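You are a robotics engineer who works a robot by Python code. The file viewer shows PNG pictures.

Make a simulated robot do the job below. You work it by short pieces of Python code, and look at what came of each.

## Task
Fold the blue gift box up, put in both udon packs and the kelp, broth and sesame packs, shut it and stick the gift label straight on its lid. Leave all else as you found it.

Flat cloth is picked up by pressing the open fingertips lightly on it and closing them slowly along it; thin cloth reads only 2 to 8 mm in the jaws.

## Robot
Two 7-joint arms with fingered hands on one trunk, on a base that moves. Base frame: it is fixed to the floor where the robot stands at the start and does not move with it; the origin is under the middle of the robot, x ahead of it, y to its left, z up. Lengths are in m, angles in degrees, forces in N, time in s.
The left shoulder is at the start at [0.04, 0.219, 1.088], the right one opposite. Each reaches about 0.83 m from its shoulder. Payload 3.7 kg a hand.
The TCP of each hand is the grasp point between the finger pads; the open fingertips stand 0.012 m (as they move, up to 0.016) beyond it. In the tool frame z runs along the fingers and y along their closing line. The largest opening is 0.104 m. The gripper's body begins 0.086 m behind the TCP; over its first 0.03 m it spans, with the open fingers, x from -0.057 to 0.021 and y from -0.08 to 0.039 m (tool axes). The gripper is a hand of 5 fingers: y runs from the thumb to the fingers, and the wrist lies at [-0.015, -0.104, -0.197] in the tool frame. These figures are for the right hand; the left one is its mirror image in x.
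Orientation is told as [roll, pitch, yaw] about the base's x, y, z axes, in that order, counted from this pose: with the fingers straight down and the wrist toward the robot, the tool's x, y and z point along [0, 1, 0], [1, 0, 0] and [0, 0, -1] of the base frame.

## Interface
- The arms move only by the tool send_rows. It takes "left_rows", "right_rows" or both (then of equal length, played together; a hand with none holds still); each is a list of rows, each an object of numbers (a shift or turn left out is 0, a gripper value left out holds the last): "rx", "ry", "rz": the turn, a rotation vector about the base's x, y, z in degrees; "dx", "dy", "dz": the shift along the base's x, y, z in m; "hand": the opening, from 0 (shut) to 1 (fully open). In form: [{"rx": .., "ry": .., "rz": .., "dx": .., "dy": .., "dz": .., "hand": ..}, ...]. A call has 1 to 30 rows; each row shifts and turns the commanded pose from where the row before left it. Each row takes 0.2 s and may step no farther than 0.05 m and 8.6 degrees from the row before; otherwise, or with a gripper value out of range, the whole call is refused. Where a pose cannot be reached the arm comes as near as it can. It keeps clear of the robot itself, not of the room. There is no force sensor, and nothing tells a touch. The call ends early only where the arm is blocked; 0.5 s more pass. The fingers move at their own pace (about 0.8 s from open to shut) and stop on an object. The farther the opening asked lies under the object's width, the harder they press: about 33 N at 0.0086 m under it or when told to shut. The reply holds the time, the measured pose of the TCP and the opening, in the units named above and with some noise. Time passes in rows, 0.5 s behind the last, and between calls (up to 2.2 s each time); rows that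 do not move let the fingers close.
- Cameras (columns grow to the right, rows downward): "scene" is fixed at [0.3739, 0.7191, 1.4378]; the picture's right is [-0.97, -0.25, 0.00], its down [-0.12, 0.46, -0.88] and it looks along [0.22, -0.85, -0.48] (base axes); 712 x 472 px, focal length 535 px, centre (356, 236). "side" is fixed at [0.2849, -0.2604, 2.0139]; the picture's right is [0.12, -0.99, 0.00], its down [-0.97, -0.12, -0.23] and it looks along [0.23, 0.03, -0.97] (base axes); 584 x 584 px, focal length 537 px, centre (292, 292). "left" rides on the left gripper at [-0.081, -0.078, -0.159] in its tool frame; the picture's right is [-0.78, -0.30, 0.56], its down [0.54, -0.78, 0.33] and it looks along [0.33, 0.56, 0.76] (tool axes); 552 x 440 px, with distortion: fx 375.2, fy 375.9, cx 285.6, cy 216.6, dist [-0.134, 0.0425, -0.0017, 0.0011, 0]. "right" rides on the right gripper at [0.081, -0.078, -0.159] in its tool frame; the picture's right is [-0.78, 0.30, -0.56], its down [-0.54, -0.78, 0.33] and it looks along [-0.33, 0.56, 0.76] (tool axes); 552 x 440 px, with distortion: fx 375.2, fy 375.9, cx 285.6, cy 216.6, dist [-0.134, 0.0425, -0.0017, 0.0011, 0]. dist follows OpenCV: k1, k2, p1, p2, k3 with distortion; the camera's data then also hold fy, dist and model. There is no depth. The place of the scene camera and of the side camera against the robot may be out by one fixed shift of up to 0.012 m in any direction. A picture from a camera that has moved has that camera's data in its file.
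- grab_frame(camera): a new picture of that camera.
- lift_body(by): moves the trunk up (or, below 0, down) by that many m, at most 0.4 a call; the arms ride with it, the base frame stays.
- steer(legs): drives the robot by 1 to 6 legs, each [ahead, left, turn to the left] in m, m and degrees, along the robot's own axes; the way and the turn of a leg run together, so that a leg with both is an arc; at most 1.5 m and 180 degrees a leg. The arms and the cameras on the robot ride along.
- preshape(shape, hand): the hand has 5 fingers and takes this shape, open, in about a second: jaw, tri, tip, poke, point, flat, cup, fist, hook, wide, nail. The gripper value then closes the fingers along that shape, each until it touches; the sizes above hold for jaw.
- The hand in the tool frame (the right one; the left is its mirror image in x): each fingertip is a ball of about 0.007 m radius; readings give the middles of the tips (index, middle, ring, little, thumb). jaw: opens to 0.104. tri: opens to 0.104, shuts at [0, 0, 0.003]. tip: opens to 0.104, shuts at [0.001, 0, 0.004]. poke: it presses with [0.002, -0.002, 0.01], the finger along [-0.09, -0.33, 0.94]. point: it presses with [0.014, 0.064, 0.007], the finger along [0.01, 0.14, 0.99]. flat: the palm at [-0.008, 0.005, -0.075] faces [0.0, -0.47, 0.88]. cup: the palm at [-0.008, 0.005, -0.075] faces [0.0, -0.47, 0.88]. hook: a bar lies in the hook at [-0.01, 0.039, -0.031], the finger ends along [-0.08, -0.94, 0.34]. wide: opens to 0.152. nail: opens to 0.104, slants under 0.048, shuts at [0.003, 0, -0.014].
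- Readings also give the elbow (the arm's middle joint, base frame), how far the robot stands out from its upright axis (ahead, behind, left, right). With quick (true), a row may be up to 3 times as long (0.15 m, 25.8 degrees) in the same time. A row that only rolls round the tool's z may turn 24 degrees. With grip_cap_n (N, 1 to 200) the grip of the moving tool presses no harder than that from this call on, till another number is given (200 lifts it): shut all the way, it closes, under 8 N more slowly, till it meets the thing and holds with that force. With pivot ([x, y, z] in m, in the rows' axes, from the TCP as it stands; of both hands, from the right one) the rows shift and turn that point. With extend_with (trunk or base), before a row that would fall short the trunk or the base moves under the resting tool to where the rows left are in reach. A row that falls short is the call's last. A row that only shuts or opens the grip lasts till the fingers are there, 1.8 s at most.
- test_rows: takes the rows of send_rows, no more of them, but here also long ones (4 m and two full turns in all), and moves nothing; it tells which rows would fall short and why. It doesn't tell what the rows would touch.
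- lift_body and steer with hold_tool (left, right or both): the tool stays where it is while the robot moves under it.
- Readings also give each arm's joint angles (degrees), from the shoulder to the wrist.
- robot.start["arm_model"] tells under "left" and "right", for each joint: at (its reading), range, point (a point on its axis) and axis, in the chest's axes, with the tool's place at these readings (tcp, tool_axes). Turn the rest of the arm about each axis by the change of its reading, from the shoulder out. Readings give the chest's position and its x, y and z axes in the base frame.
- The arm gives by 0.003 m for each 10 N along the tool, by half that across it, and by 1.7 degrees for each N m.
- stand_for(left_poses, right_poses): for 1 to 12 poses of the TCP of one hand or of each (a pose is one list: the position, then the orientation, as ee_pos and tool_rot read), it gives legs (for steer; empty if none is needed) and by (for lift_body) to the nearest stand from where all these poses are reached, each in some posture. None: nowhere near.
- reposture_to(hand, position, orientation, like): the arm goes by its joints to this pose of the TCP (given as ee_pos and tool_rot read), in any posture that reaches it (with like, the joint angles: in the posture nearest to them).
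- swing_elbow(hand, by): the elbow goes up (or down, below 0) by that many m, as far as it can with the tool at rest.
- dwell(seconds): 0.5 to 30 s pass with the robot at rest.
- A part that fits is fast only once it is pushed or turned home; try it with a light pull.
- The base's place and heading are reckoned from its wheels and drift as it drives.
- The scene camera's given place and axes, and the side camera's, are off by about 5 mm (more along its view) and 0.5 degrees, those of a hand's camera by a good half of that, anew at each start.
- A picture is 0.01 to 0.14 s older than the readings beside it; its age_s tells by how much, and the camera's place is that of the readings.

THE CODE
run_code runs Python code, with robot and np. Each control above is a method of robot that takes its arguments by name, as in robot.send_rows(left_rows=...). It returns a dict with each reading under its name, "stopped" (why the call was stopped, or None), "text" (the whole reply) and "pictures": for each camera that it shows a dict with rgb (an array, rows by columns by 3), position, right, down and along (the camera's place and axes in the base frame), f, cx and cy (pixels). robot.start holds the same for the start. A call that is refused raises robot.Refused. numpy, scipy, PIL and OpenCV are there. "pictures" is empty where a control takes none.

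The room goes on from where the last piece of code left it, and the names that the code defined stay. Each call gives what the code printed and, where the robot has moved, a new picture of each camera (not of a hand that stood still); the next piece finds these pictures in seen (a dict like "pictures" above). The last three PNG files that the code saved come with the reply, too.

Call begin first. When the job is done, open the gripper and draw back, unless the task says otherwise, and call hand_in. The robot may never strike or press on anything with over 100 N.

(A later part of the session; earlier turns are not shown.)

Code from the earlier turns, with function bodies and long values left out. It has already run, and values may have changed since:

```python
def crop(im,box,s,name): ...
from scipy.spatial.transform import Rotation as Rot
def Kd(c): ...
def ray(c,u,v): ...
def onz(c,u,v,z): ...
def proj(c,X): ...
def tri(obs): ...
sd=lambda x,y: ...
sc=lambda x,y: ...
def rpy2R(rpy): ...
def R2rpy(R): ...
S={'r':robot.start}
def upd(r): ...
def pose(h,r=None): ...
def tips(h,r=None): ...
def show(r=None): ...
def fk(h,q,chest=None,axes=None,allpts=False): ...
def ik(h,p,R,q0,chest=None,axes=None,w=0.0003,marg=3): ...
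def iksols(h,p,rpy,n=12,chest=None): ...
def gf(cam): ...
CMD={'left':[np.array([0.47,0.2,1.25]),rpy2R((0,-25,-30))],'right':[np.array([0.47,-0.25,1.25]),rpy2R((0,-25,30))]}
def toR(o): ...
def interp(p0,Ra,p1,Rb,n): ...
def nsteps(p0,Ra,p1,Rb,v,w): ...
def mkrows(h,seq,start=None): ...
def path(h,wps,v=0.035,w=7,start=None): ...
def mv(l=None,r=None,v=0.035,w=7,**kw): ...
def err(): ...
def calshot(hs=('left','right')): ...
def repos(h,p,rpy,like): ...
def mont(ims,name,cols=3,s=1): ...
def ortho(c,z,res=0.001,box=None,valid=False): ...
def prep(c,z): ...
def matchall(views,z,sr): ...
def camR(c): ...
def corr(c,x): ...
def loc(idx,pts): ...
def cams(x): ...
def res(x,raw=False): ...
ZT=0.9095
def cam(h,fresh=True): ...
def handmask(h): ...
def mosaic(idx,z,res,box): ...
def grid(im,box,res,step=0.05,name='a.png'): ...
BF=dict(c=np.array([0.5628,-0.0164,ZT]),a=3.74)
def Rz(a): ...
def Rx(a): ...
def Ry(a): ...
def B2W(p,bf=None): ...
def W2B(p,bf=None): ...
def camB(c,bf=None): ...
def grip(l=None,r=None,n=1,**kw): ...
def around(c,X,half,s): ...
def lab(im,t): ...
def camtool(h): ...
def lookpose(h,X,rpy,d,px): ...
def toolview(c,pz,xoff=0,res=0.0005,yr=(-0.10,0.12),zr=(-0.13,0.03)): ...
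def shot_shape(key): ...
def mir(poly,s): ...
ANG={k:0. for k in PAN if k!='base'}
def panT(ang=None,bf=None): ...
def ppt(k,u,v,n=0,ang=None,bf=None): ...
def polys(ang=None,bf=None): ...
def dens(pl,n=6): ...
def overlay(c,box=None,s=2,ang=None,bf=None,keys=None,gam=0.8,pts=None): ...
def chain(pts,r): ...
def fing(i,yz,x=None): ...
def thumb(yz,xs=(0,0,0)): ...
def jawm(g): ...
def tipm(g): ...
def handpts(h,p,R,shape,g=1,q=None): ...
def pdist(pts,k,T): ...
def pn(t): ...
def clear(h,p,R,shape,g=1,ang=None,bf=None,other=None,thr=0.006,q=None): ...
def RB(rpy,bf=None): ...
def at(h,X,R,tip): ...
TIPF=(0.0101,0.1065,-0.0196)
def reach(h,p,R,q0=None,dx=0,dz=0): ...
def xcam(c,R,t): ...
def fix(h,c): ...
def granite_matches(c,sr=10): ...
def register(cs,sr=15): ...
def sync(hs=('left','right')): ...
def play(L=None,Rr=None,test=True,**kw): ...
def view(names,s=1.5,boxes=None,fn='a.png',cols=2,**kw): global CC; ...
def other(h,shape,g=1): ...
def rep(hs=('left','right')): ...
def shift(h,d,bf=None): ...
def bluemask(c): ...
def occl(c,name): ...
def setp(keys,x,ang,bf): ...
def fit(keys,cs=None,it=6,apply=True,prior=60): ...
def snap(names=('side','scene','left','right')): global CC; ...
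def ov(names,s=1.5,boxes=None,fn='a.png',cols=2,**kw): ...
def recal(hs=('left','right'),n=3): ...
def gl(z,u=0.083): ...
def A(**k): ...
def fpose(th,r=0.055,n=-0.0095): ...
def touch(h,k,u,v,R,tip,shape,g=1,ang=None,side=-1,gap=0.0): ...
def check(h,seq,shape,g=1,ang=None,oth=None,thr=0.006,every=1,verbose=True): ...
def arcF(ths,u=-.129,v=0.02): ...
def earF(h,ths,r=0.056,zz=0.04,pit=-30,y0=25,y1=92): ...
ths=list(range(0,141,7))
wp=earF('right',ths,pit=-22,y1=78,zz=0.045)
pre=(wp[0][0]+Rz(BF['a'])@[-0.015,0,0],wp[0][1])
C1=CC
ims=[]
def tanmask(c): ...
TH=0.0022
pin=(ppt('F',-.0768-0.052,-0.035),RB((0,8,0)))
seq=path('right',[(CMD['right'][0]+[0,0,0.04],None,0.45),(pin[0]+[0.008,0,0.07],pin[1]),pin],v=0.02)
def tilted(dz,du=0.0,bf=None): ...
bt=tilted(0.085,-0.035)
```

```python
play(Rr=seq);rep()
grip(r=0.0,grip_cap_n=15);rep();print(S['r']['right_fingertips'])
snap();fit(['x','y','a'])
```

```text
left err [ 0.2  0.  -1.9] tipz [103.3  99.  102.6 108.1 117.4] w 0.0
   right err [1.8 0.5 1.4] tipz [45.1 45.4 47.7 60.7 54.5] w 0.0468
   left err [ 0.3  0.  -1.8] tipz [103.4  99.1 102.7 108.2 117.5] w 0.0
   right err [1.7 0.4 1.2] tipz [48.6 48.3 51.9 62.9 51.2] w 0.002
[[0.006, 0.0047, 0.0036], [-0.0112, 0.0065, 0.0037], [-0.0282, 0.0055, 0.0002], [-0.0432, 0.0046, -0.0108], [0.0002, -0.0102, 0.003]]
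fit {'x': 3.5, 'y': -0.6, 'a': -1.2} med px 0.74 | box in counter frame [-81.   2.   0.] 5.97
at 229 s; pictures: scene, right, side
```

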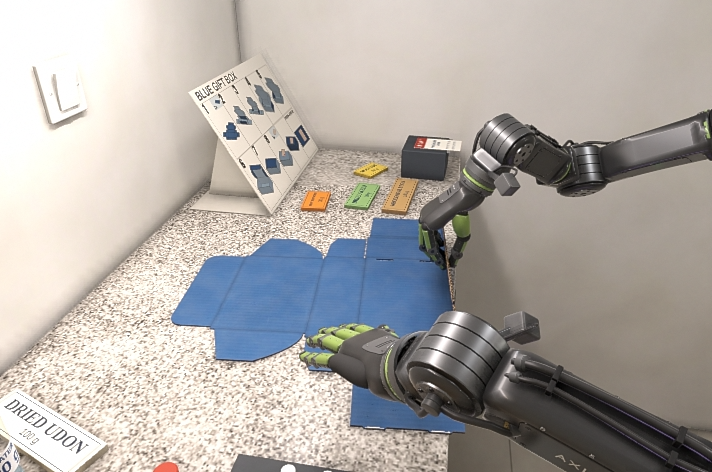

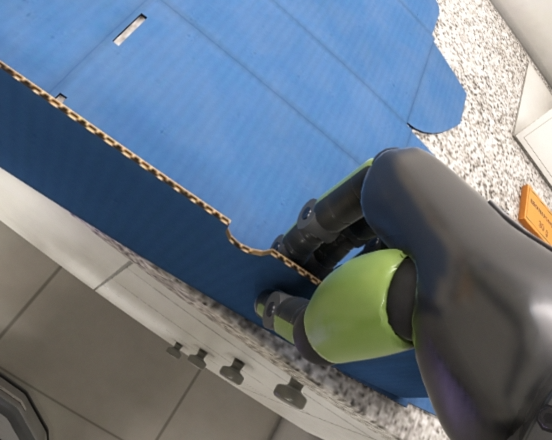

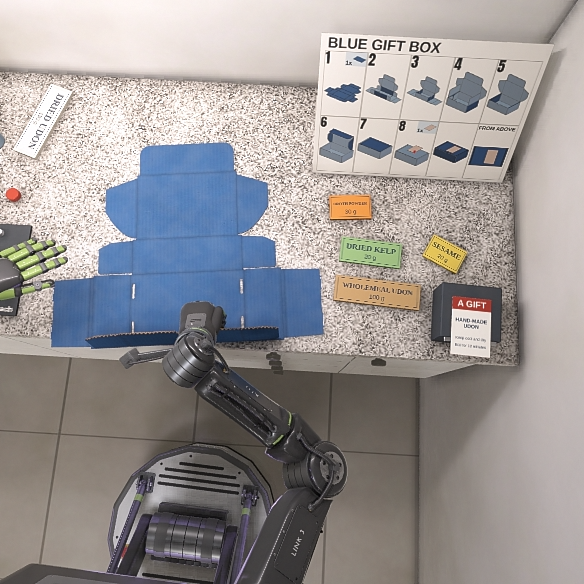

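```python
def rigid(p,R,bf0,bf1):
    Ra,ta=panT(None,bf0)['base'];Rb,tb=panT(None,bf1)['base'];Q=Rb@Ra.T
    return Q@(p-ta)+tb,Q@R
mv(l=shift('left',(0.03,0.03,0.01)))
BF0=dict(BF);G0=list(CMD['right'])
wp=[]
for f in np.linspace(0,1,13)[1:]:
    b=tilted(0.092*f,-0.04*f,BF0);p,R=rigid(*G0,BF0,b);wp.append((p,RB((0,8+5*f,0),dict(a=BF0['a']+1.2))))
play(Rr=path('right',wp,v=0.012));rep()
BF.update(b);snap();fit(['x','y','z','a','p','r']);print(BF);ov(['left','scene'],s=1.2)
```

```text
left err [ 0.4  0.9 -1.1] tipz [114.1 109.8 113.4 118.9 128.2] w 0.0
   right err [0.3 0.7 0.5] tipz [135.6 137.3 139.9 153.  140.7] w 0.0004
fit {'x': 7.9, 'y': -5.7, 'z': -3.7, 'a': -4.5, 'p': -1.3, 'r': -2.5} med px 0.48 | box in counter frame [-105.4   -7.6   72.6] 1.5
{'c': array([ 0.4564, -0.029 ,  0.9821]), 'a': np.float64(5.429684204161385), 'p': np.float64(10.462218001285303), 'r': np.float64(-2.4899320553727304)}
at 233 s; pictures: scene, right, left, side, a.png
```

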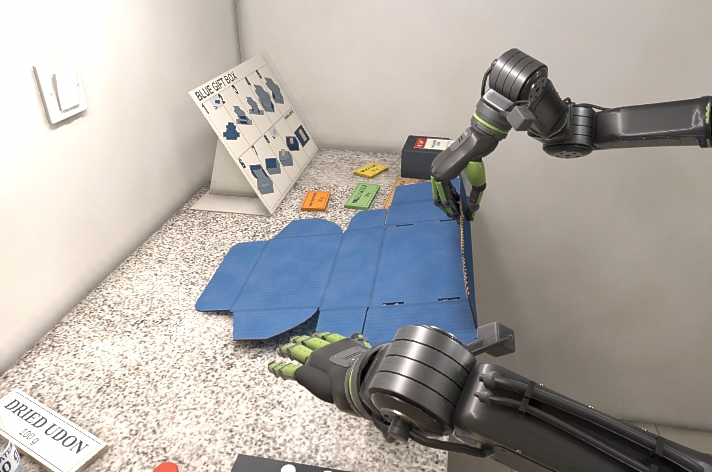

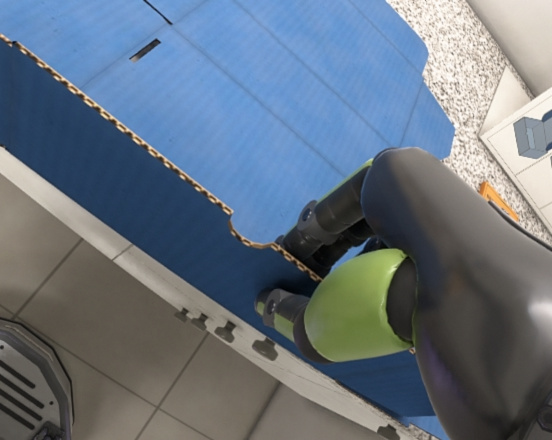

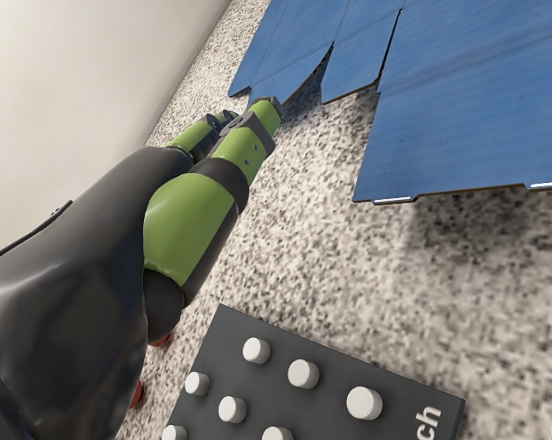

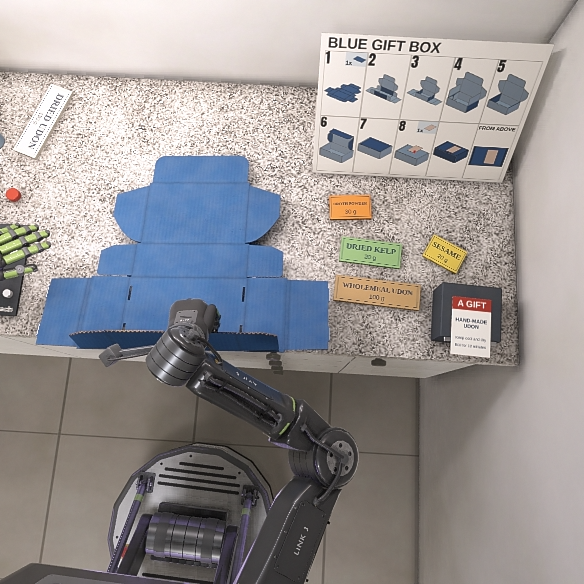

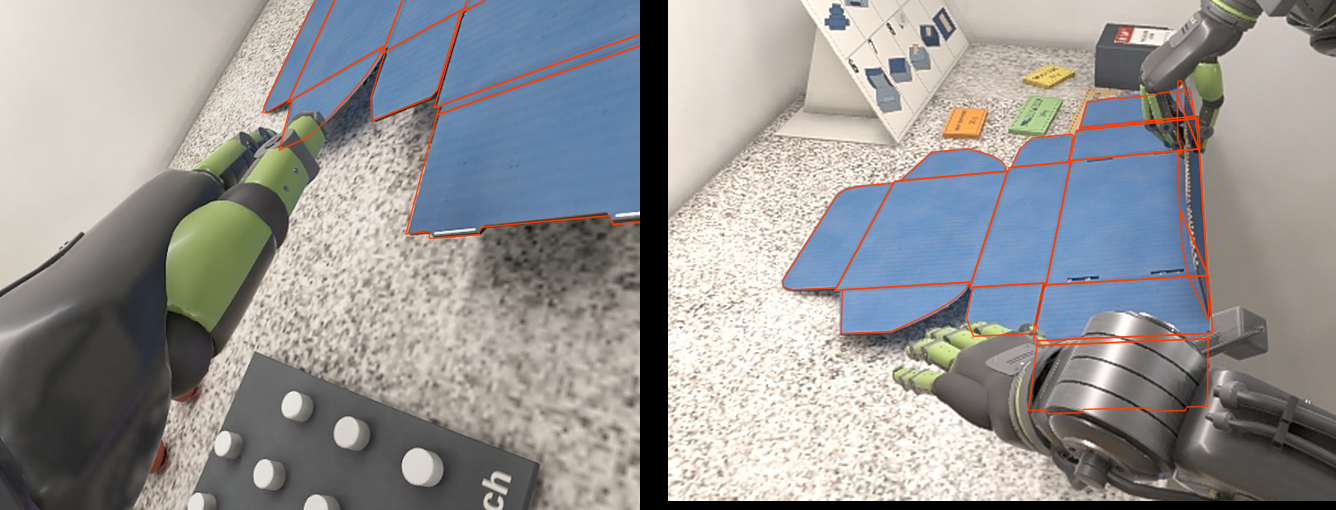

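```python
FB=dict(c=np.r_[BF['c'][:2],ZT],a=BF['a'])
for yaw,pit in((-58,-14),(-62,-14),(-62,-10)):
    Rl=RB((0,pit,yaw));end=at('left',B2W((0.217,0.155,0.0105),FB),Rl,TIPF);d=Rz(BF['a']+yaw)@[1,0,0]
    q,e,j=reach('left',*end);print(yaw,pit,q.round(0),round(e,4),clear('left',*end,'flat',thr=0.02,other=other('right','jaw',0),q=q),j[5],j[3])
    print('   ',clear('left',end[0]-d*0.04,Rl,'flat',thr=0.02),clear('left',end[0]-d*0.04+[0,0,.03],Rl,'flat',thr=0.02))
```

```text
-58 -14 [ 66.  17. -33.  20.  86. -61. -75.] 0.0 {'eBl': (0.0, 'th1'), 'Il': (15.4, 'cam'), 'Dl': (-4.1, 'm1'), 'table': (3.0, 'm2')} [0.5112 0.3454 1.0413] [0.2253 0.306  1.0944]
    {'eBl': (16.5, 'th2'), 'Dl': (17.7, 'm2'), 'table': (3.0, 'm2')} {'eBl': (12.4, 'th2'), 'Dl': (15.0, 'm2')}
-62 -14 [ 72.  15. -56.   8. 111. -61. -86.] 0.0081 {'eBl': (3.7, 'th1'), 'Il': (19.4, 'cam'), 'Dl': (-4.4, 'm1'), 'table': (3.0, 'm2')} [0.5144 0.351  1.0427] [0.2383 0.2898 1.121 ]
    {'Dl': (17.2, 'm2'), 'table': (3.0, 'm2')} {'eBl': (18.3, 'th2'), 'Dl': (15.1, 'm2')}
-62 -10 [ 74.  14. -56.   8. 106. -62. -82.] 0.0073 {'eBl': (0.7, 'th1'), 'Dl': (-5.8, 'm1'), 'table': (3.0, 'm2')} [0.5203 0.3441 1.0592] [0.2414 0.2863 1.1296]
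    {'eBl': (18.1, 'th2'), 'Dl': (17.2, 'm2'), 'table': (3.0, 'm2')} {'eBl': (19.4, 'th2'), 'Dl': (15.1, 'm2')}
at 233 s; pictures: none, as the robot has not moved
```

```python
mv(r=(CMD['right'][0]+Rz(BF['a'])@[-0.018,0.004,0.016],Rx(1.5)@CMD['right'][1]),v=0.006);rep()
BF['c']=BF['c']+Rz(BF['a'])@[-0.018,0.004,0.013];BF['p']+=2
snap();fit(['x','y','z','a','p','r']);print(BF)
FB=dict(c=np.r_[BF['c'][:2],ZT],a=BF['a'])
for yaw,pit in((-58,-14),(-62,-14),(-62,-18)):
    Rl=RB((0,pit,yaw));end=at('left',B2W((0.217,0.155,0.0105),FB),Rl,TIPF);d=Rz(BF['a']+yaw)@[1,0,0]
    q,e,j=reach('left',*end);print(yaw,pit,q.round(0),round(e,4),clear('left',*end,'flat',thr=0.02,other=other('right','jaw',0),q=q),j[5],j[3])
```

```text
left err [ 0.4  0.9 -0.9] tipz [114.3 110.  113.6 119.1 128.4] w 0.0
   right err [ 0.9  1.3 -0.8] tipz [150.4 151.7 155.1 166.6 155.5] w 0.0004
fit {'x': -1.1, 'y': -0.2, 'z': -0.5, 'a': -1.5, 'p': 0.1, 'r': 0.6} med px 0.5 | box in counter frame [-124.6   -4.1   85. ] 0.04
{'c': array([ 0.4371, -0.0269,  0.9945]), 'a': np.float64(3.972861439269037), 'p': np.float64(12.601144549599281), 'r': np.float64(-1.9089515343111163)}
-58 -14 [ 61.  22. -36.  33.  88. -61. -69.] 0.0 {'eBl': (8.3, 'th1'), 'Il': (1.2, 'cam'), 'Dl': (0.5, 'm1'), 'table': (3.0, 'm2')} [0.5013 0.346  1.0413] [0.21   0.3292 1.0729]
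-62 -14 [ 72.  15. -49.   8. 104. -64. -86.] 0.0006 {'eBl': (11.3, 'th1'), 'Il': (6.4, 'cam'), 'Dl': (0.1, 'm1'), 'table': (3.0, 'm2')} [0.515  0.3551 1.0414] [0.2393 0.2924 1.1197]
-62 -18 [ 70.  16. -50.   8. 111. -63. -90.] 0.0023 {'eBl': (16.0, 'th1'), 'Il': (-2.7, 'cam'), 'Dl': (2.0, 'm1'), 'table': (3.0, 'm2')} [0.5085 0.3608 1.0243] [0.236  0.2952 1.111 ]
at 234 s; pictures: scene, right, side
```

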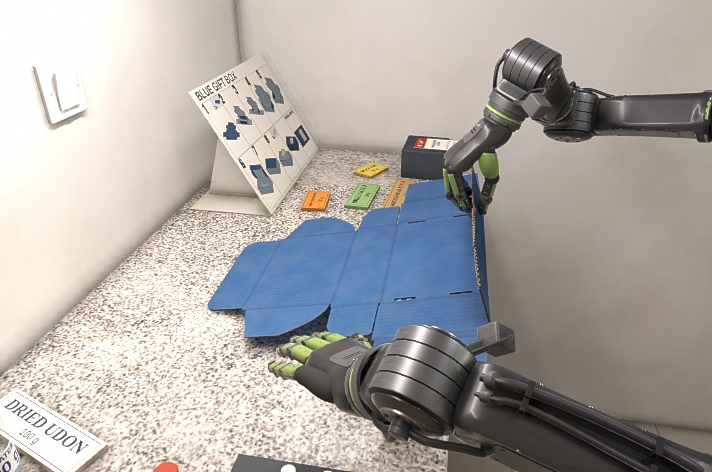

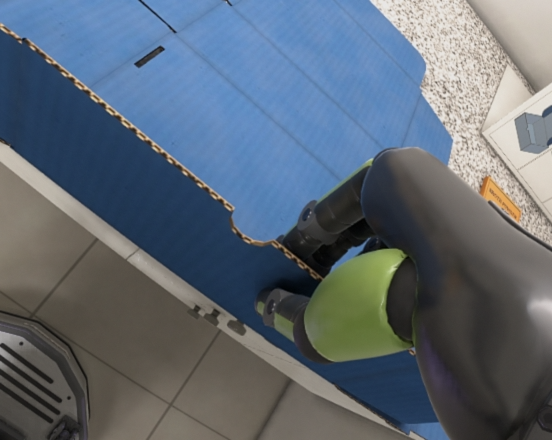

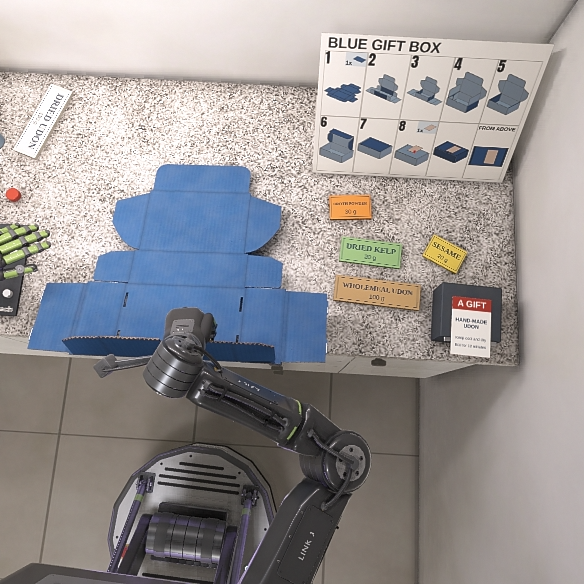

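```python
Rl=RB((0,-11,-58));end=at('left',B2W((0.216,0.155,0.011),FB),Rl,TIPF);d=Rz(BF['a']-58)@[1,0,0]
seq=path('left',[(end[0]-d*0.042+[0,0,.05],Rl),(end[0]-d*0.042,Rl)],v=0.02);seq+=path('left',[end],v=0.008,start=seq[-1][:2])
w=check('left',seq,'flat',thr=0.015)
play(L=seq);rep()
snap();fit(['x','y','z','a','p','r']);ov(['left','scene'],s=1.2,pts=tips('left'))
```

```text
left n 15 ik err 0.0 q end [ 65.  25. -53.  34.  99. -58. -65.] {'eBl': (3.7, 'th1', 14), 'Dl': (-1.1, 'm1', 14), 'table': (3.5, 'm2', 8), 'Il': (12.3, 'cam', 13)}
   left err [ 1.4 -1.6 -2.7] tipz [11.5  7.4 10.8 15.9 25.2] w 0.0
   right err [ 0.9  1.5 -0.7] tipz [150.5 151.8 153.3 166.7 155.5] w 0.0001
fit {'x': 0.1, 'y': 1.9, 'z': -0.5, 'a': -0.2, 'p': 0.0, 'r': 0.6} med px 0.44 | box in counter frame [-124.3   -2.3   84.6] -0.18
at 238 s; pictures: scene, left, side, a.png
```

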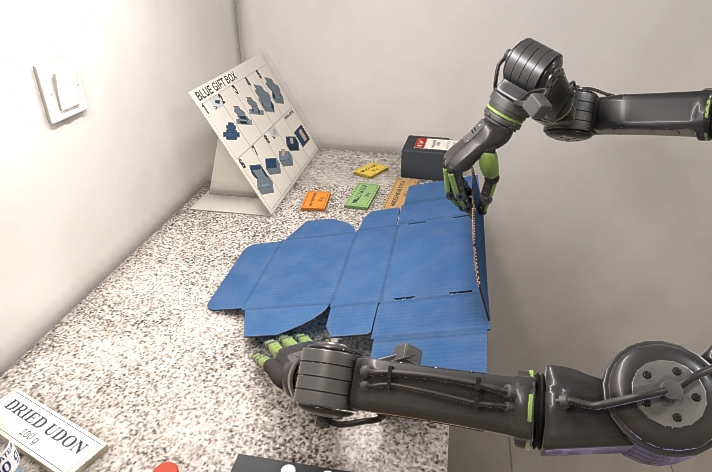

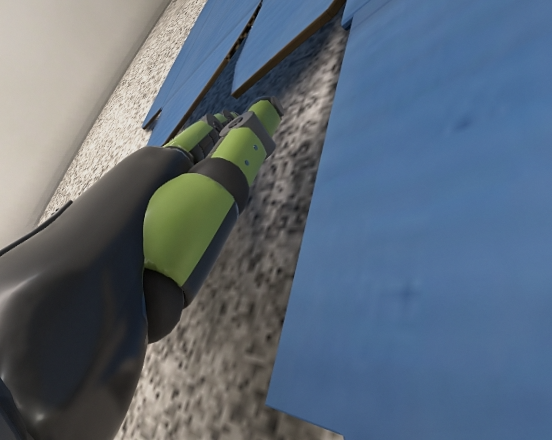

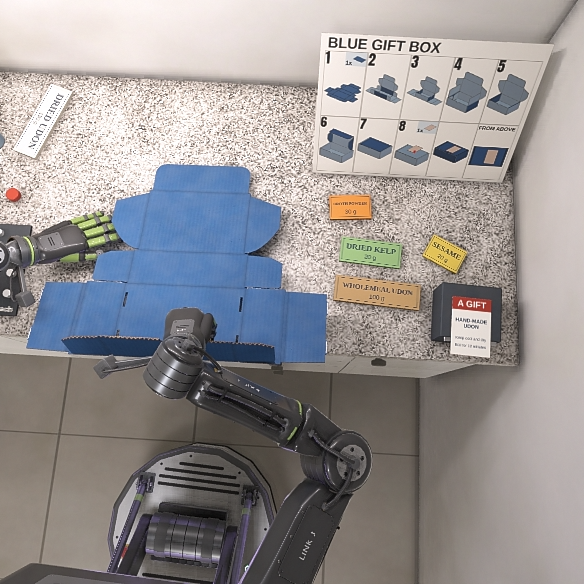

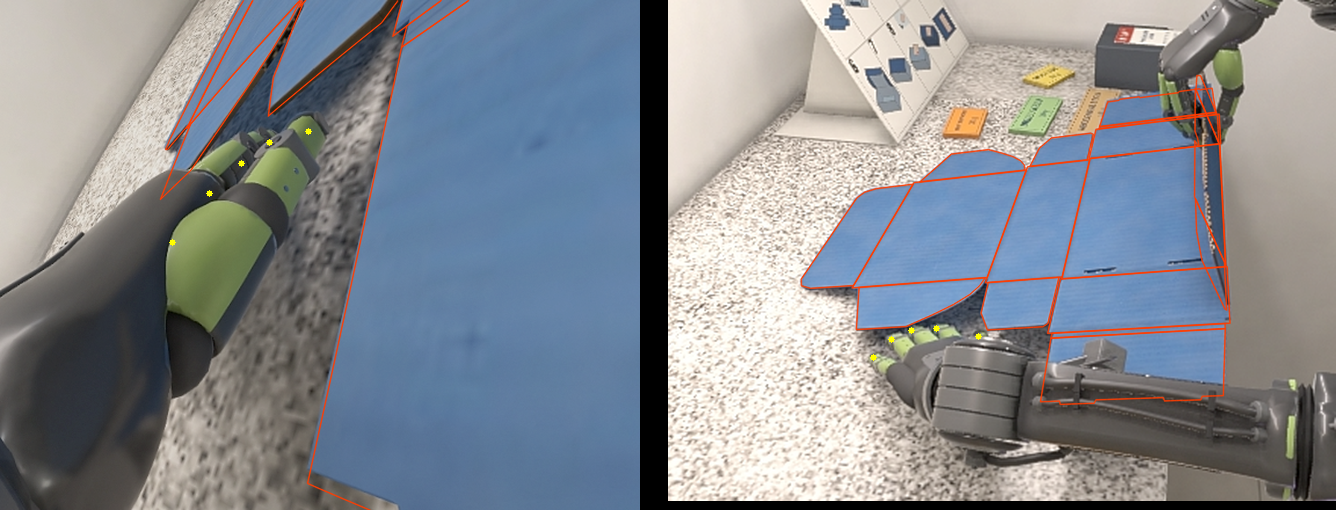

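```python
mv(l=shift('left',(0.014,0.0,0.002)),v=0.006);print(W2B(tips('left'),FB))
BF0=dict(BF);G0=list(CMD['right']);piv=ppt('base',0.215,0.0)
def pitched(ph,bf0,piv):
    b=dict(bf0);b['p']=ph;b['r']=0;b['c']=piv-Rz(b['a'])@Ry(ph)@[0.215,0,0]-[0,0,TH/2];return b
wp=[]
for f in np.linspace(0,1,13)[1:]:
    b=pitched(BF0['p']+f*(-5.2-BF0['p']),BF0,piv+[0,0,-0.012*f]);p,R=rigid(*G0,BF0,b);wp.append((p,RB((0,13-12*f,3),BF0)))
print('height at counter edge',ppt('base',-0.037,0,bf=b)[2]-ZT,'at fingers',ppt('base',0.215,0.17,bf=b)[2]-ZT)
play(Rr=path('right',wp,v=0.012));rep()
BF.update(b);snap();fit(['x','y','z','a','p','r']);print(BF);ov(['left','scene'],s=1.2,pts=tips('left'))
```

```text
[[0.2084 0.1533 0.0127]
 [0.2336 0.1569 0.0085]
 [0.2468 0.1767 0.0119]
 [0.253  0.2091 0.0169]
 [0.1608 0.1736 0.0263]]
height at counter edge 0.0038385957334509113 at fingers 0.026678005943291505
   left err [ 1.8  0.6 -3.8] tipz [10.9  7.9 11.6 16.7 26. ] w 0.0
   right err [2.  0.2 2.2] tipz [54.5 55.5 58.2 71.4 55.8] w 0.001
fit {'x': -1.4, 'y': -7.0, 'z': -1.9, 'a': -4.6, 'p': 3.7, 'r': 1.4} med px 0.41 | box in counter frame [-130.5   -9.2    4.2] -4.78
{'c': array([ 0.4315, -0.0323,  0.9137]), 'a': np.float64(-0.8493330706948532), 'p': np.float64(-1.5386115782600402), 'r': np.float64(1.4149850976405212)}
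at 242 s; pictures: scene, right, left, side, a.png
```

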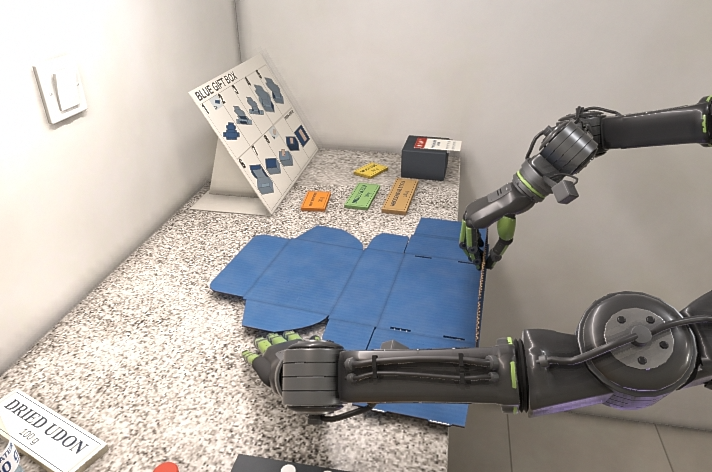

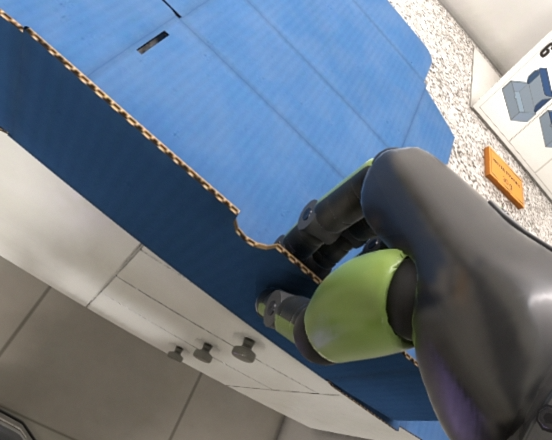

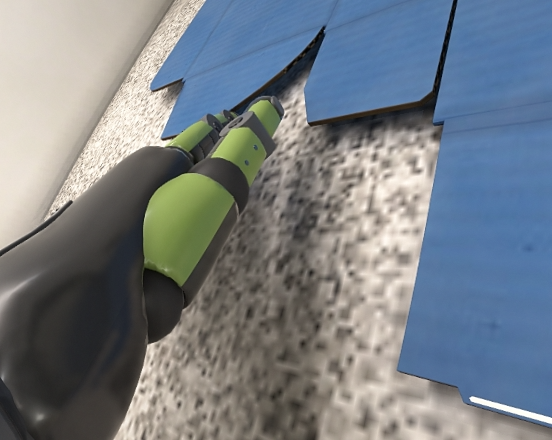

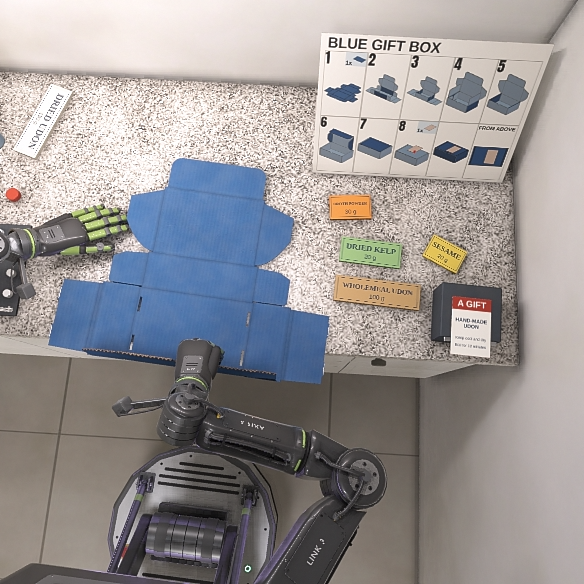

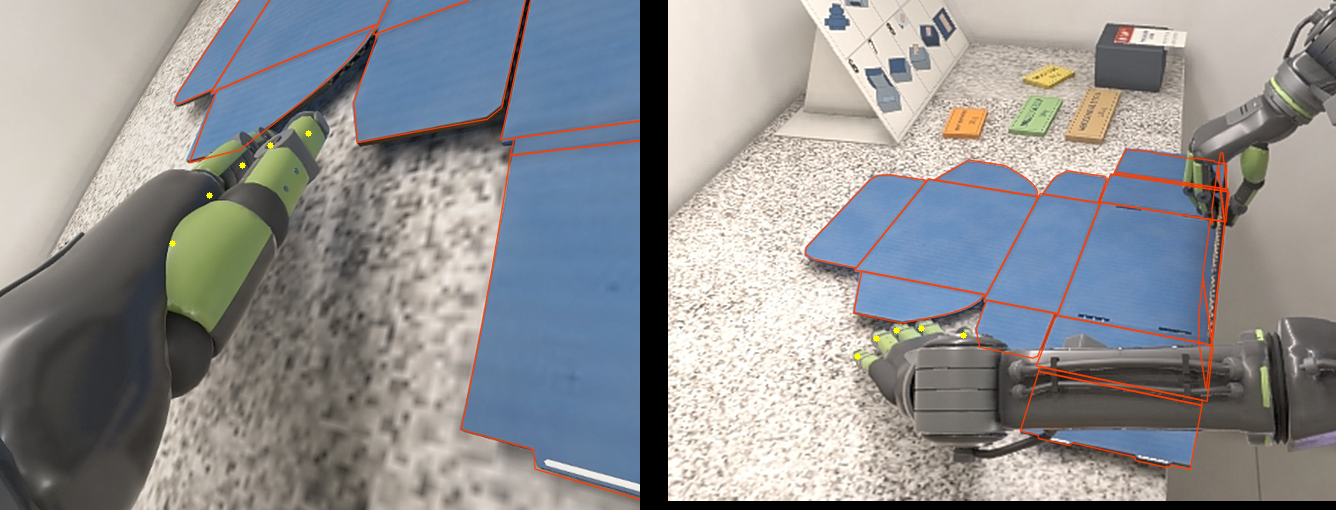

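```python
grip(r=0.0,grip_cap_n=30)
mv(l=shift('left',(-0.004,0.012,0.002)),v=0.006)
BF0=dict(BF);G0=list(CMD['right'])
wp=[(G0[0]+np.array([0.012,0.008,0.095])*f,RB((0,1+10*f,0),dict(a=6.9+5*f))) for f in np.linspace(0,1,13)[1:]]
play(Rr=path('right',wp,v=0.012));rep()
BF.update(c=BF['c']+[0.008,0.012,0.075],p=11.5,r=-1,a=4);snap();fit(['x','y','z','a','p','r'],it=8);print(BF)
FB=dict(c=np.r_[BF['c'][:2],ZT],a=BF['a']);print(W2B(tips('left'),FB));ov(['left','scene'],s=1.2,pts=tips('left'))
```

```text
left err [ 0.4 -0.8 -2.5] tipz [14.4 12.7 15.  20.1 29.4] w 0.0
   right err [1.  2.5 0.4] tipz [146.2 147.9 151.4 161.9 150.6] w 0.0
fit {'x': -12.0, 'y': -3.2, 'z': 0.7, 'a': -2.8, 'p': 0.3, 'r': -0.9} med px 0.44 | box in counter frame [-133.9   -0.1   79.9] -2.72
{'c': array([ 0.4275, -0.0235,  0.9894]), 'a': np.float64(1.2091093960506858), 'p': np.float64(11.803606203961643), 'r': np.float64(-1.9099461864526106)}
[[0.2047 0.1708 0.0144]
 [0.2308 0.1739 0.0127]
 [0.2421 0.1958 0.015 ]
 [0.2467 0.2284 0.0201]
 [0.1563 0.1885 0.0294]]
at 248 s; pictures: scene, right, left, side, a.png
```

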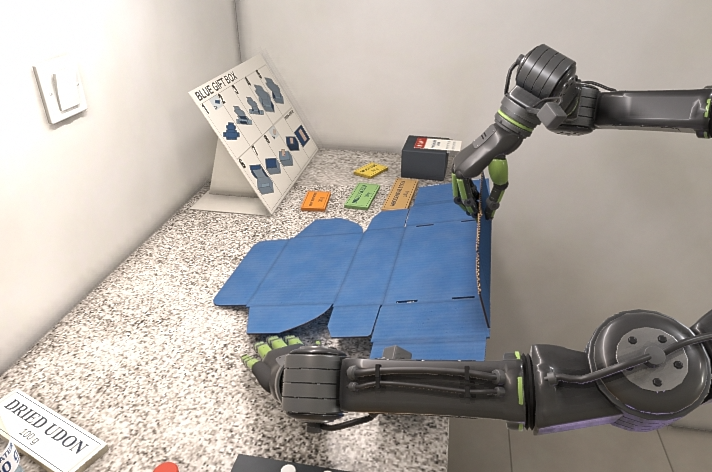

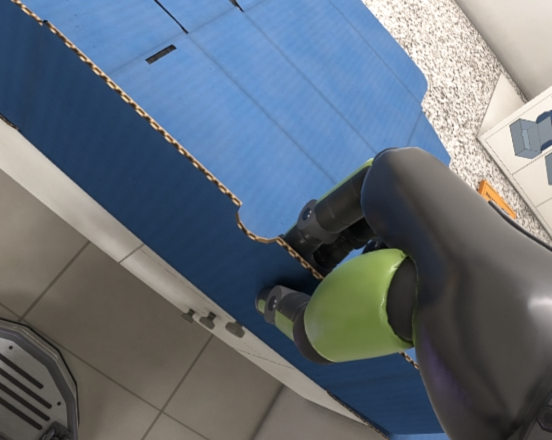

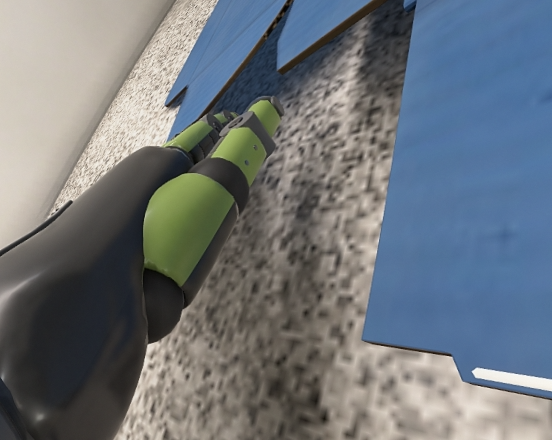

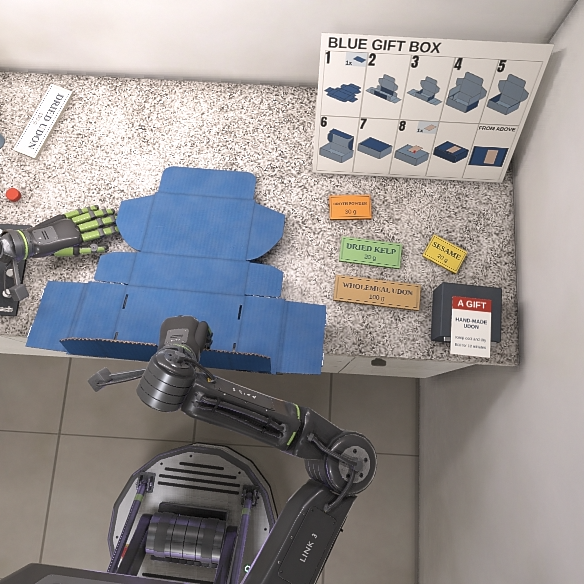

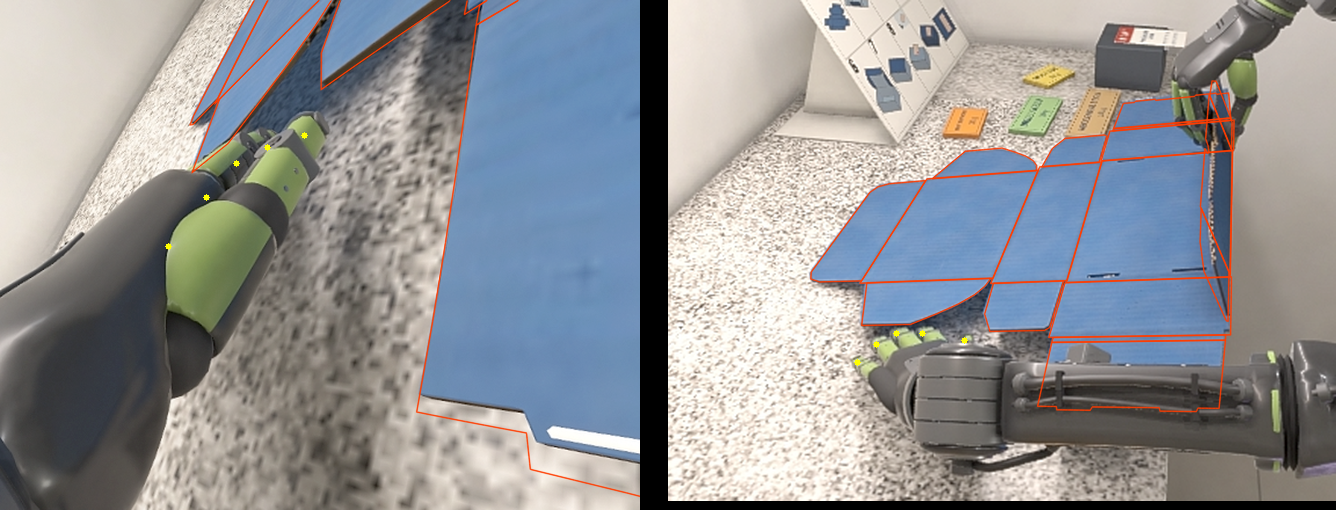

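```python
flatT=panT(A(),dict(c=np.array([0,0,-TH/2]),a=0))
for (u,v) in((0.235,0.145),(0.245,0.145),(0.255,0.148)):
  for yaw in(-55,-62):
    for pit in(-14,-24):
        p,R=at('left',B2W((u,v,0.012 if pit>-20 else 0.03),FB),RB((0,pit,yaw)),TIPF);q,e,j=reach('left',p,R)
        pts,rs,tag=handpts('left',p,R,'flat');m=(tag==1)|(tag==2);l=W2B(pts[m],FB);l[:,2]=0
        print(u,v,yaw,pit,'q4',q[3].round(),round(e,4),'thumb-ear',((pdist(l,'eBl',flatT)+TH/2-rs[m]).min()*1000).round(),'thumb-flap',((pdist(l,'Dl',flatT)+TH/2-rs[m]).min()*1000).round(),clear('left',p,R,'flat',thr=0.01) if pit>-20 else j[5].round(3))
```

```text
0.235 0.145 -55 -14 q4 18.0 0.0 thumb-ear 1.0 thumb-flap 13.0 {'eBl': (3.9, 'th0'), 'Il': (8.8, 'cam'), 'Dl': (-9.0, 'm1'), 'table': (4.5, 'm2')}
0.235 0.145 -55 -24 q4 16.0 0.0 thumb-ear 0.0 thumb-flap 14.0 [0.507 0.343 1.016]
0.235 0.145 -62 -14 q4 8.0 0.0171 thumb-ear 9.0 thumb-flap 17.0 {'Dl': (-9.1, 'm1'), 'table': (4.5, 'm2')}
0.235 0.145 -62 -24 q4 8.0 0.019 thumb-ear 9.0 thumb-flap 19.0 [0.509 0.35  1.021]
0.245 0.145 -55 -14 q4 8.0 0.0048 thumb-ear 10.0 thumb-flap 6.0 {'eBl': (9.5, 'th0'), 'Dl': (-8.7, 'm1'), 'table': (4.5, 'm2')}
0.245 0.145 -55 -24 q4 8.0 0.0054 thumb-ear 9.0 thumb-flap 7.0 [0.51  0.34  1.017]
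0.245 0.145 -62 -14 q4 8.0 0.0237 thumb-ear 18.0 thumb-flap 11.0 {'Dl': (-9.2, 'm1'), 'table': (4.5, 'm2')}
0.245 0.145 -62 -24 q4 8.0 0.0255 thumb-ear 18.0 thumb-flap 13.0 [0.51  0.346 1.023]
0.255 0.148 -55 -14 q4 8.0 0.0119 thumb-ear 20.0 thumb-flap 2.0 {'Dl': (-9.0, 'm1'), 'table': (4.5, 'm2')}
0.255 0.148 -55 -24 q4 8.0 0.0124 thumb-ear 20.0 thumb-flap 4.0 [0.51  0.339 1.019]
0.255 0.148 -62 -14 q4 8.0 0.0307 thumb-ear 29.0 thumb-flap 8.0 {'Dl': (-9.5, 'm1'), 'table': (4.5, 'm2')}
0.255 0.148 -62 -24 q4 8.0 0.0325 thumb-ear 28.0 thumb-flap 9.0 [0.511 0.346 1.024]
at 248 s; pictures: none, as the robot has not moved
```

```python
r=upd(robot.steer(legs=[[0.05,0,0]],hold_tool='both'));print(r['stopped'],r['robot x, y, heading']);err()
recal()
register([cam('left'),cam('right'),cam('left'),cam('right')],sr=10)
snap();fit(['x','y','z','a','p','r']);print(BF)
FB=dict(c=np.r_[BF['c'][:2],ZT],a=BF['a']);print(W2B(tips('left'),FB))
```

```text
None [-0.0512, -0.0011, 0.4]
left pos [0.5835 0.2304 0.883 ] err mm [-1.1 -0.9 -1.9] rot [0.  0.3 0.5] w 0.0 q [ 58.  36. -53.  55.  97. -55. -55.]
right pos [ 0.3721 -0.0572  1.0608] err mm [1.2 2.8 0.3] rot [0.1 0.  0.1] w 0.0 q [  77.   28.  -62.  118.   64. -105.   66.]
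n 181 res mm 0.59 x [-0.0039 -0.0087  0.0135]
shift at box mm [-1.9 -4.6  0. ]
fit {'x': -0.7, 'y': 2.1, 'z': -1.8, 'a': 0.0, 'p': -0.2, 'r': -0.6} med px 0.46 | box in counter frame [-134.5    2.    78.1] -2.69
{'c': array([ 0.4249, -0.0261,  0.9876]), 'a': np.float64(1.8253879962871862), 'p': np.float64(11.611001365515817), 'r': np.float64(-2.50338150445376)}
[[0.2077 0.1711 0.0152]
 [0.2328 0.1752 0.0134]
 [0.2454 0.1957 0.0158]
 [0.2503 0.2283 0.0208]
 [0.1595 0.1894 0.0302]]
at 251 s; pictures: scene, side
```

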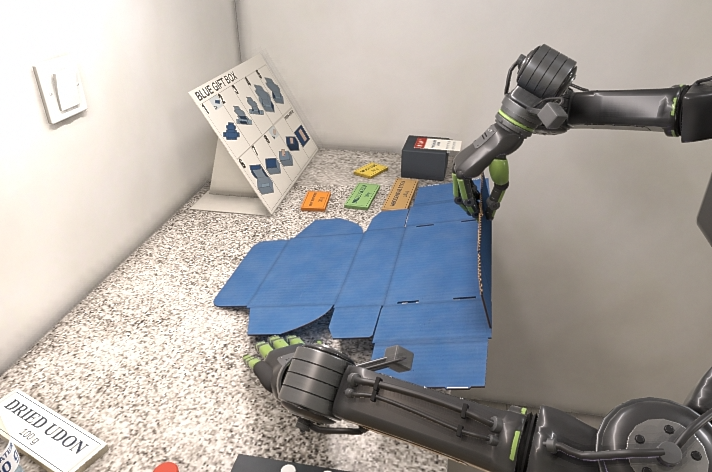

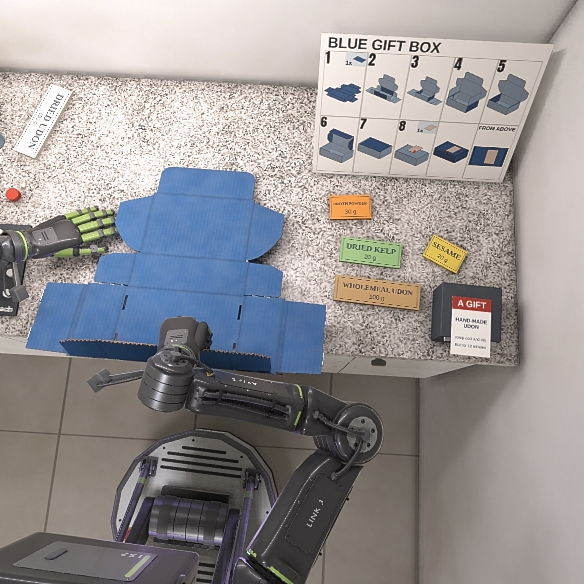

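```python
mv(r=(CMD['right'][0]+Rz(BF['a'])@[0.012,0.0,0.03],Rx(2)@CMD['right'][1]),v=0.006)
BF['c']=BF['c']+[0.01,0,0.025];BF['p']+=3.9
snap();fit(['x','y','z','a','p','r']);print(BF)
FB=dict(c=np.r_[BF['c'][:2],ZT],a=BF['a'])
for yaw,pit in((-62,-13),(-66,-13),(-70,-15)):
    end=at('left',B2W((0.232,0.142,0.0125),FB),RB((0,pit,yaw)),TIPF);q,e,j=reach('left',*end)
    print(yaw,pit,q.round(),round(e,4),clear('left',*end,'flat',thr=0.015))
```

```text
fit {'x': 0.7, 'y': 2.2, 'z': 0.8, 'a': 0.1, 'p': 0.6, 'r': 1.9} med px 0.46 | box in counter frame [-123.7    3.4  103.9] -2.63
{'c': array([ 0.4355, -0.0238,  1.0134]), 'a': np.float64(1.8802922483585471), 'p': np.float64(16.101503987567472), 'r': np.float64(-0.5683107443871058)}
-62 -13 [ 59.  23. -36.  37.  88. -66. -70.] 0.0 {'Il': (-9.9, 'cam'), 'Dl': (-4.9, 'm0'), 'table': (5.0, 'm2')}
-66 -13 [ 65.  18. -33.  22.  87. -70. -82.] 0.0 {'Il': (-2.9, 'cam'), 'Dl': (-5.4, 'm0'), 'table': (5.0, 'm2')}
-70 -15 [ 72.  15. -59.   8. 116. -70. -94.] 0.009 {'Il': (6.4, 'cam'), 'Dl': (-4.0, 'm0'), 'table': (5.0, 'm2')}
at 253 s; pictures: scene, right, side
```

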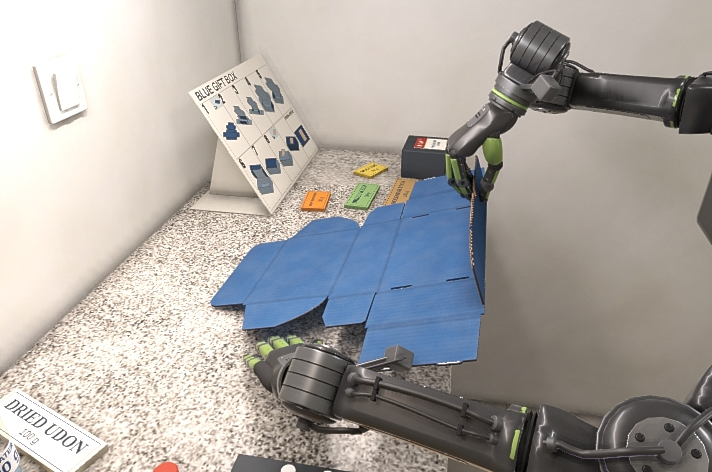

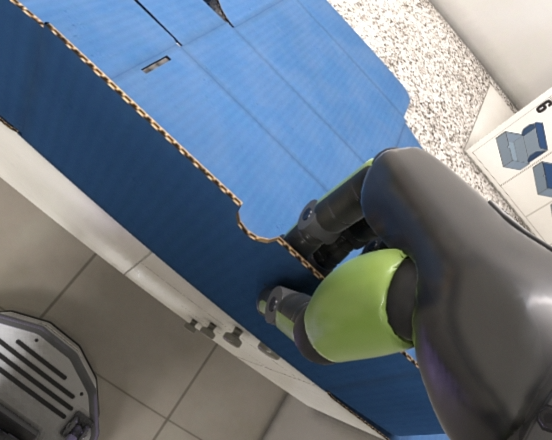

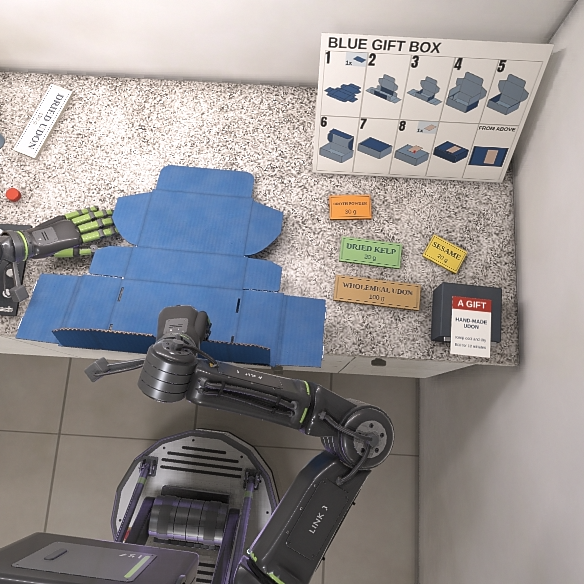

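```python
e1=at('left',B2W((0.228,0.155,0.0125),FB),RB((0,-9,-65)),TIPF)
print(clear('left',*e1,'flat',thr=0.015),reach('left',*e1)[:2])
BF0=dict(BF);G0=list(CMD['right']);piv=ppt('base',0.215,0.0);print(piv[2]-ZT)
Ls=[];Rs=[]
for f in np.linspace(0,1,15)[1:]:
    b=pitched(BF0['p']+f*(-9.2-BF0['p']),BF0,np.r_[piv[:2],ZT+np.interp(f,[0,1],[piv[2]-ZT,0.044])]);p,R=rigid(*G0,BF0,b)
    Rs.append((p,Rx(-3.5*f)@Rz(BF0['a']-3*f)@Rz(-BF0['a'])@Rot.from_rotvec(Rz(BF0['a'])@[0,np.radians(-13*f),0]).as_matrix()@G0[1]))
    l=at('left',B2W((0.228+0.006*f,np.interp(f,[0.3,1],[0.155,0.142]),np.interp(f,[0,0.2,1],[0.0125,0.017,0.032])),FB),RB((0,np.interp(f,[0.1,0.8],[-9,-25]),-65)),TIPF);Ls.append(l)
    print(round(f,2),clear('left',*l,'flat',bf=b,thr=0.012),reach('left',*l)[0][3].round())
print('height at counter edge',ppt('base',-0.037,0,bf=b)[2]-ZT,R2rpy(Rs[-1][1]))
```

```text
{'Il': (9.5, 'cam'), 'Dl': (-0.9, 'm1'), 'table': (5.0, 'm2')} (array([ 63.7171,  21.4259, -36.6699,  30.5279,  85.3354, -70.6706, -73.8466]), np.float64(4.814797278098114e-06))
0.04535205820282606
0.07 {'Dl': (-0.6, 'm1'), 'table': (6.6, 'm2')} 31.0
0.14 {'Dl': (-1.1, 'm1'), 'table': (8.2, 'm2')} 30.0
0.21 {'Dl': (-1.2, 'm1'), 'table': (9.8, 'm2')} 29.0
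0.29 {'Dl': (-1.3, 'm1'), 'table': (11.1, 'm2')} 28.0
0.36 {'Dl': (-1.8, 'm1')} 27.0
0.43 {'Dl': (-2.2, 'm1')} 26.0
0.5 {'Dl': (-2.8, 'm1')} 25.0
0.57 {'Dl': (-3.5, 'm1')} 23.0
0.64 {'Dl': (-4.1, 'm1')} 21.0
0.71 {'Dl': (-4.5, 'm1')} 18.0
0.79 {'Dl': (-4.8, 'm1')} 13.0
0.86 {'Dl': (-5.6, 'm1')} 13.0
0.93 {'Dl': (-7.3, 'm1')} 14.0
1.0 {'Dl': (-8.9, 'm1')} 15.0
height at counter edge 0.0037099407016576436 [-3.7824 -1.6469  9.3164]
at 253 s; pictures: none, as the robot has not moved
```

```python
Ls=[at('left',B2W((0.228+0.005*f,np.interp(f,[0.3,1],[0.155,0.142]),np.interp(f,[0,0.2,1],[0.0135,0.016,0.027])),FB),RB((0,np.interp(f,[0.1,0.8],[-9,-24]),-64)),TIPF) for f in np.linspace(0,1,15)[1:]]
print(reach('left',*Ls[-1])[2][[3,5]],handpts('left',*Ls[-1],'flat')[0][:,2].min())
mv(l=(e1[0]+[0,0,.001],e1[1]),v=0.008)
play([l+(None,) for l in Ls],[r+(None,) for r in Rs]);rep()
BF.update(b);snap();fit(['x','y','z','a','p','r']);print(BF)
FB=dict(c=np.r_[BF['c'][:2],ZT],a=BF['a']);print(W2B(tips('left'),FB))
```

```text
[[0.261  0.3153 1.0739]
 [0.5442 0.3622 1.0129]] 0.9363702414585431
   left err [ 1.6  0.4 -0.3] tipz [25.3 25.9 26.6 24.5 31. ] w 0.096
   right err [-1.1 -0.7  1. ] tipz [53.2 53.7 58.9 70.8 54.7] w 0.0
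fit {'x': -9.3, 'y': -4.9, 'z': 1.4, 'a': -2.4, 'p': 0.8, 'r': 0.3} med px 0.42 | box in counter frame [-139.    -0.5    9.9] -4.99
{'c': array([ 0.4206, -0.0289,  0.9194]), 'a': np.float64(-0.4790797663240991), 'p': np.float64(-8.422885877055013), 'r': np.float64(0.32771832456627764)}
[[0.2193 0.1578 0.0253]
 [0.2441 0.1581 0.0259]
 [0.2587 0.1772 0.0266]
 [0.265  0.2087 0.0245]
 [0.1716 0.1821 0.031 ]]
at 258 s; pictures: scene, right, left, side
```

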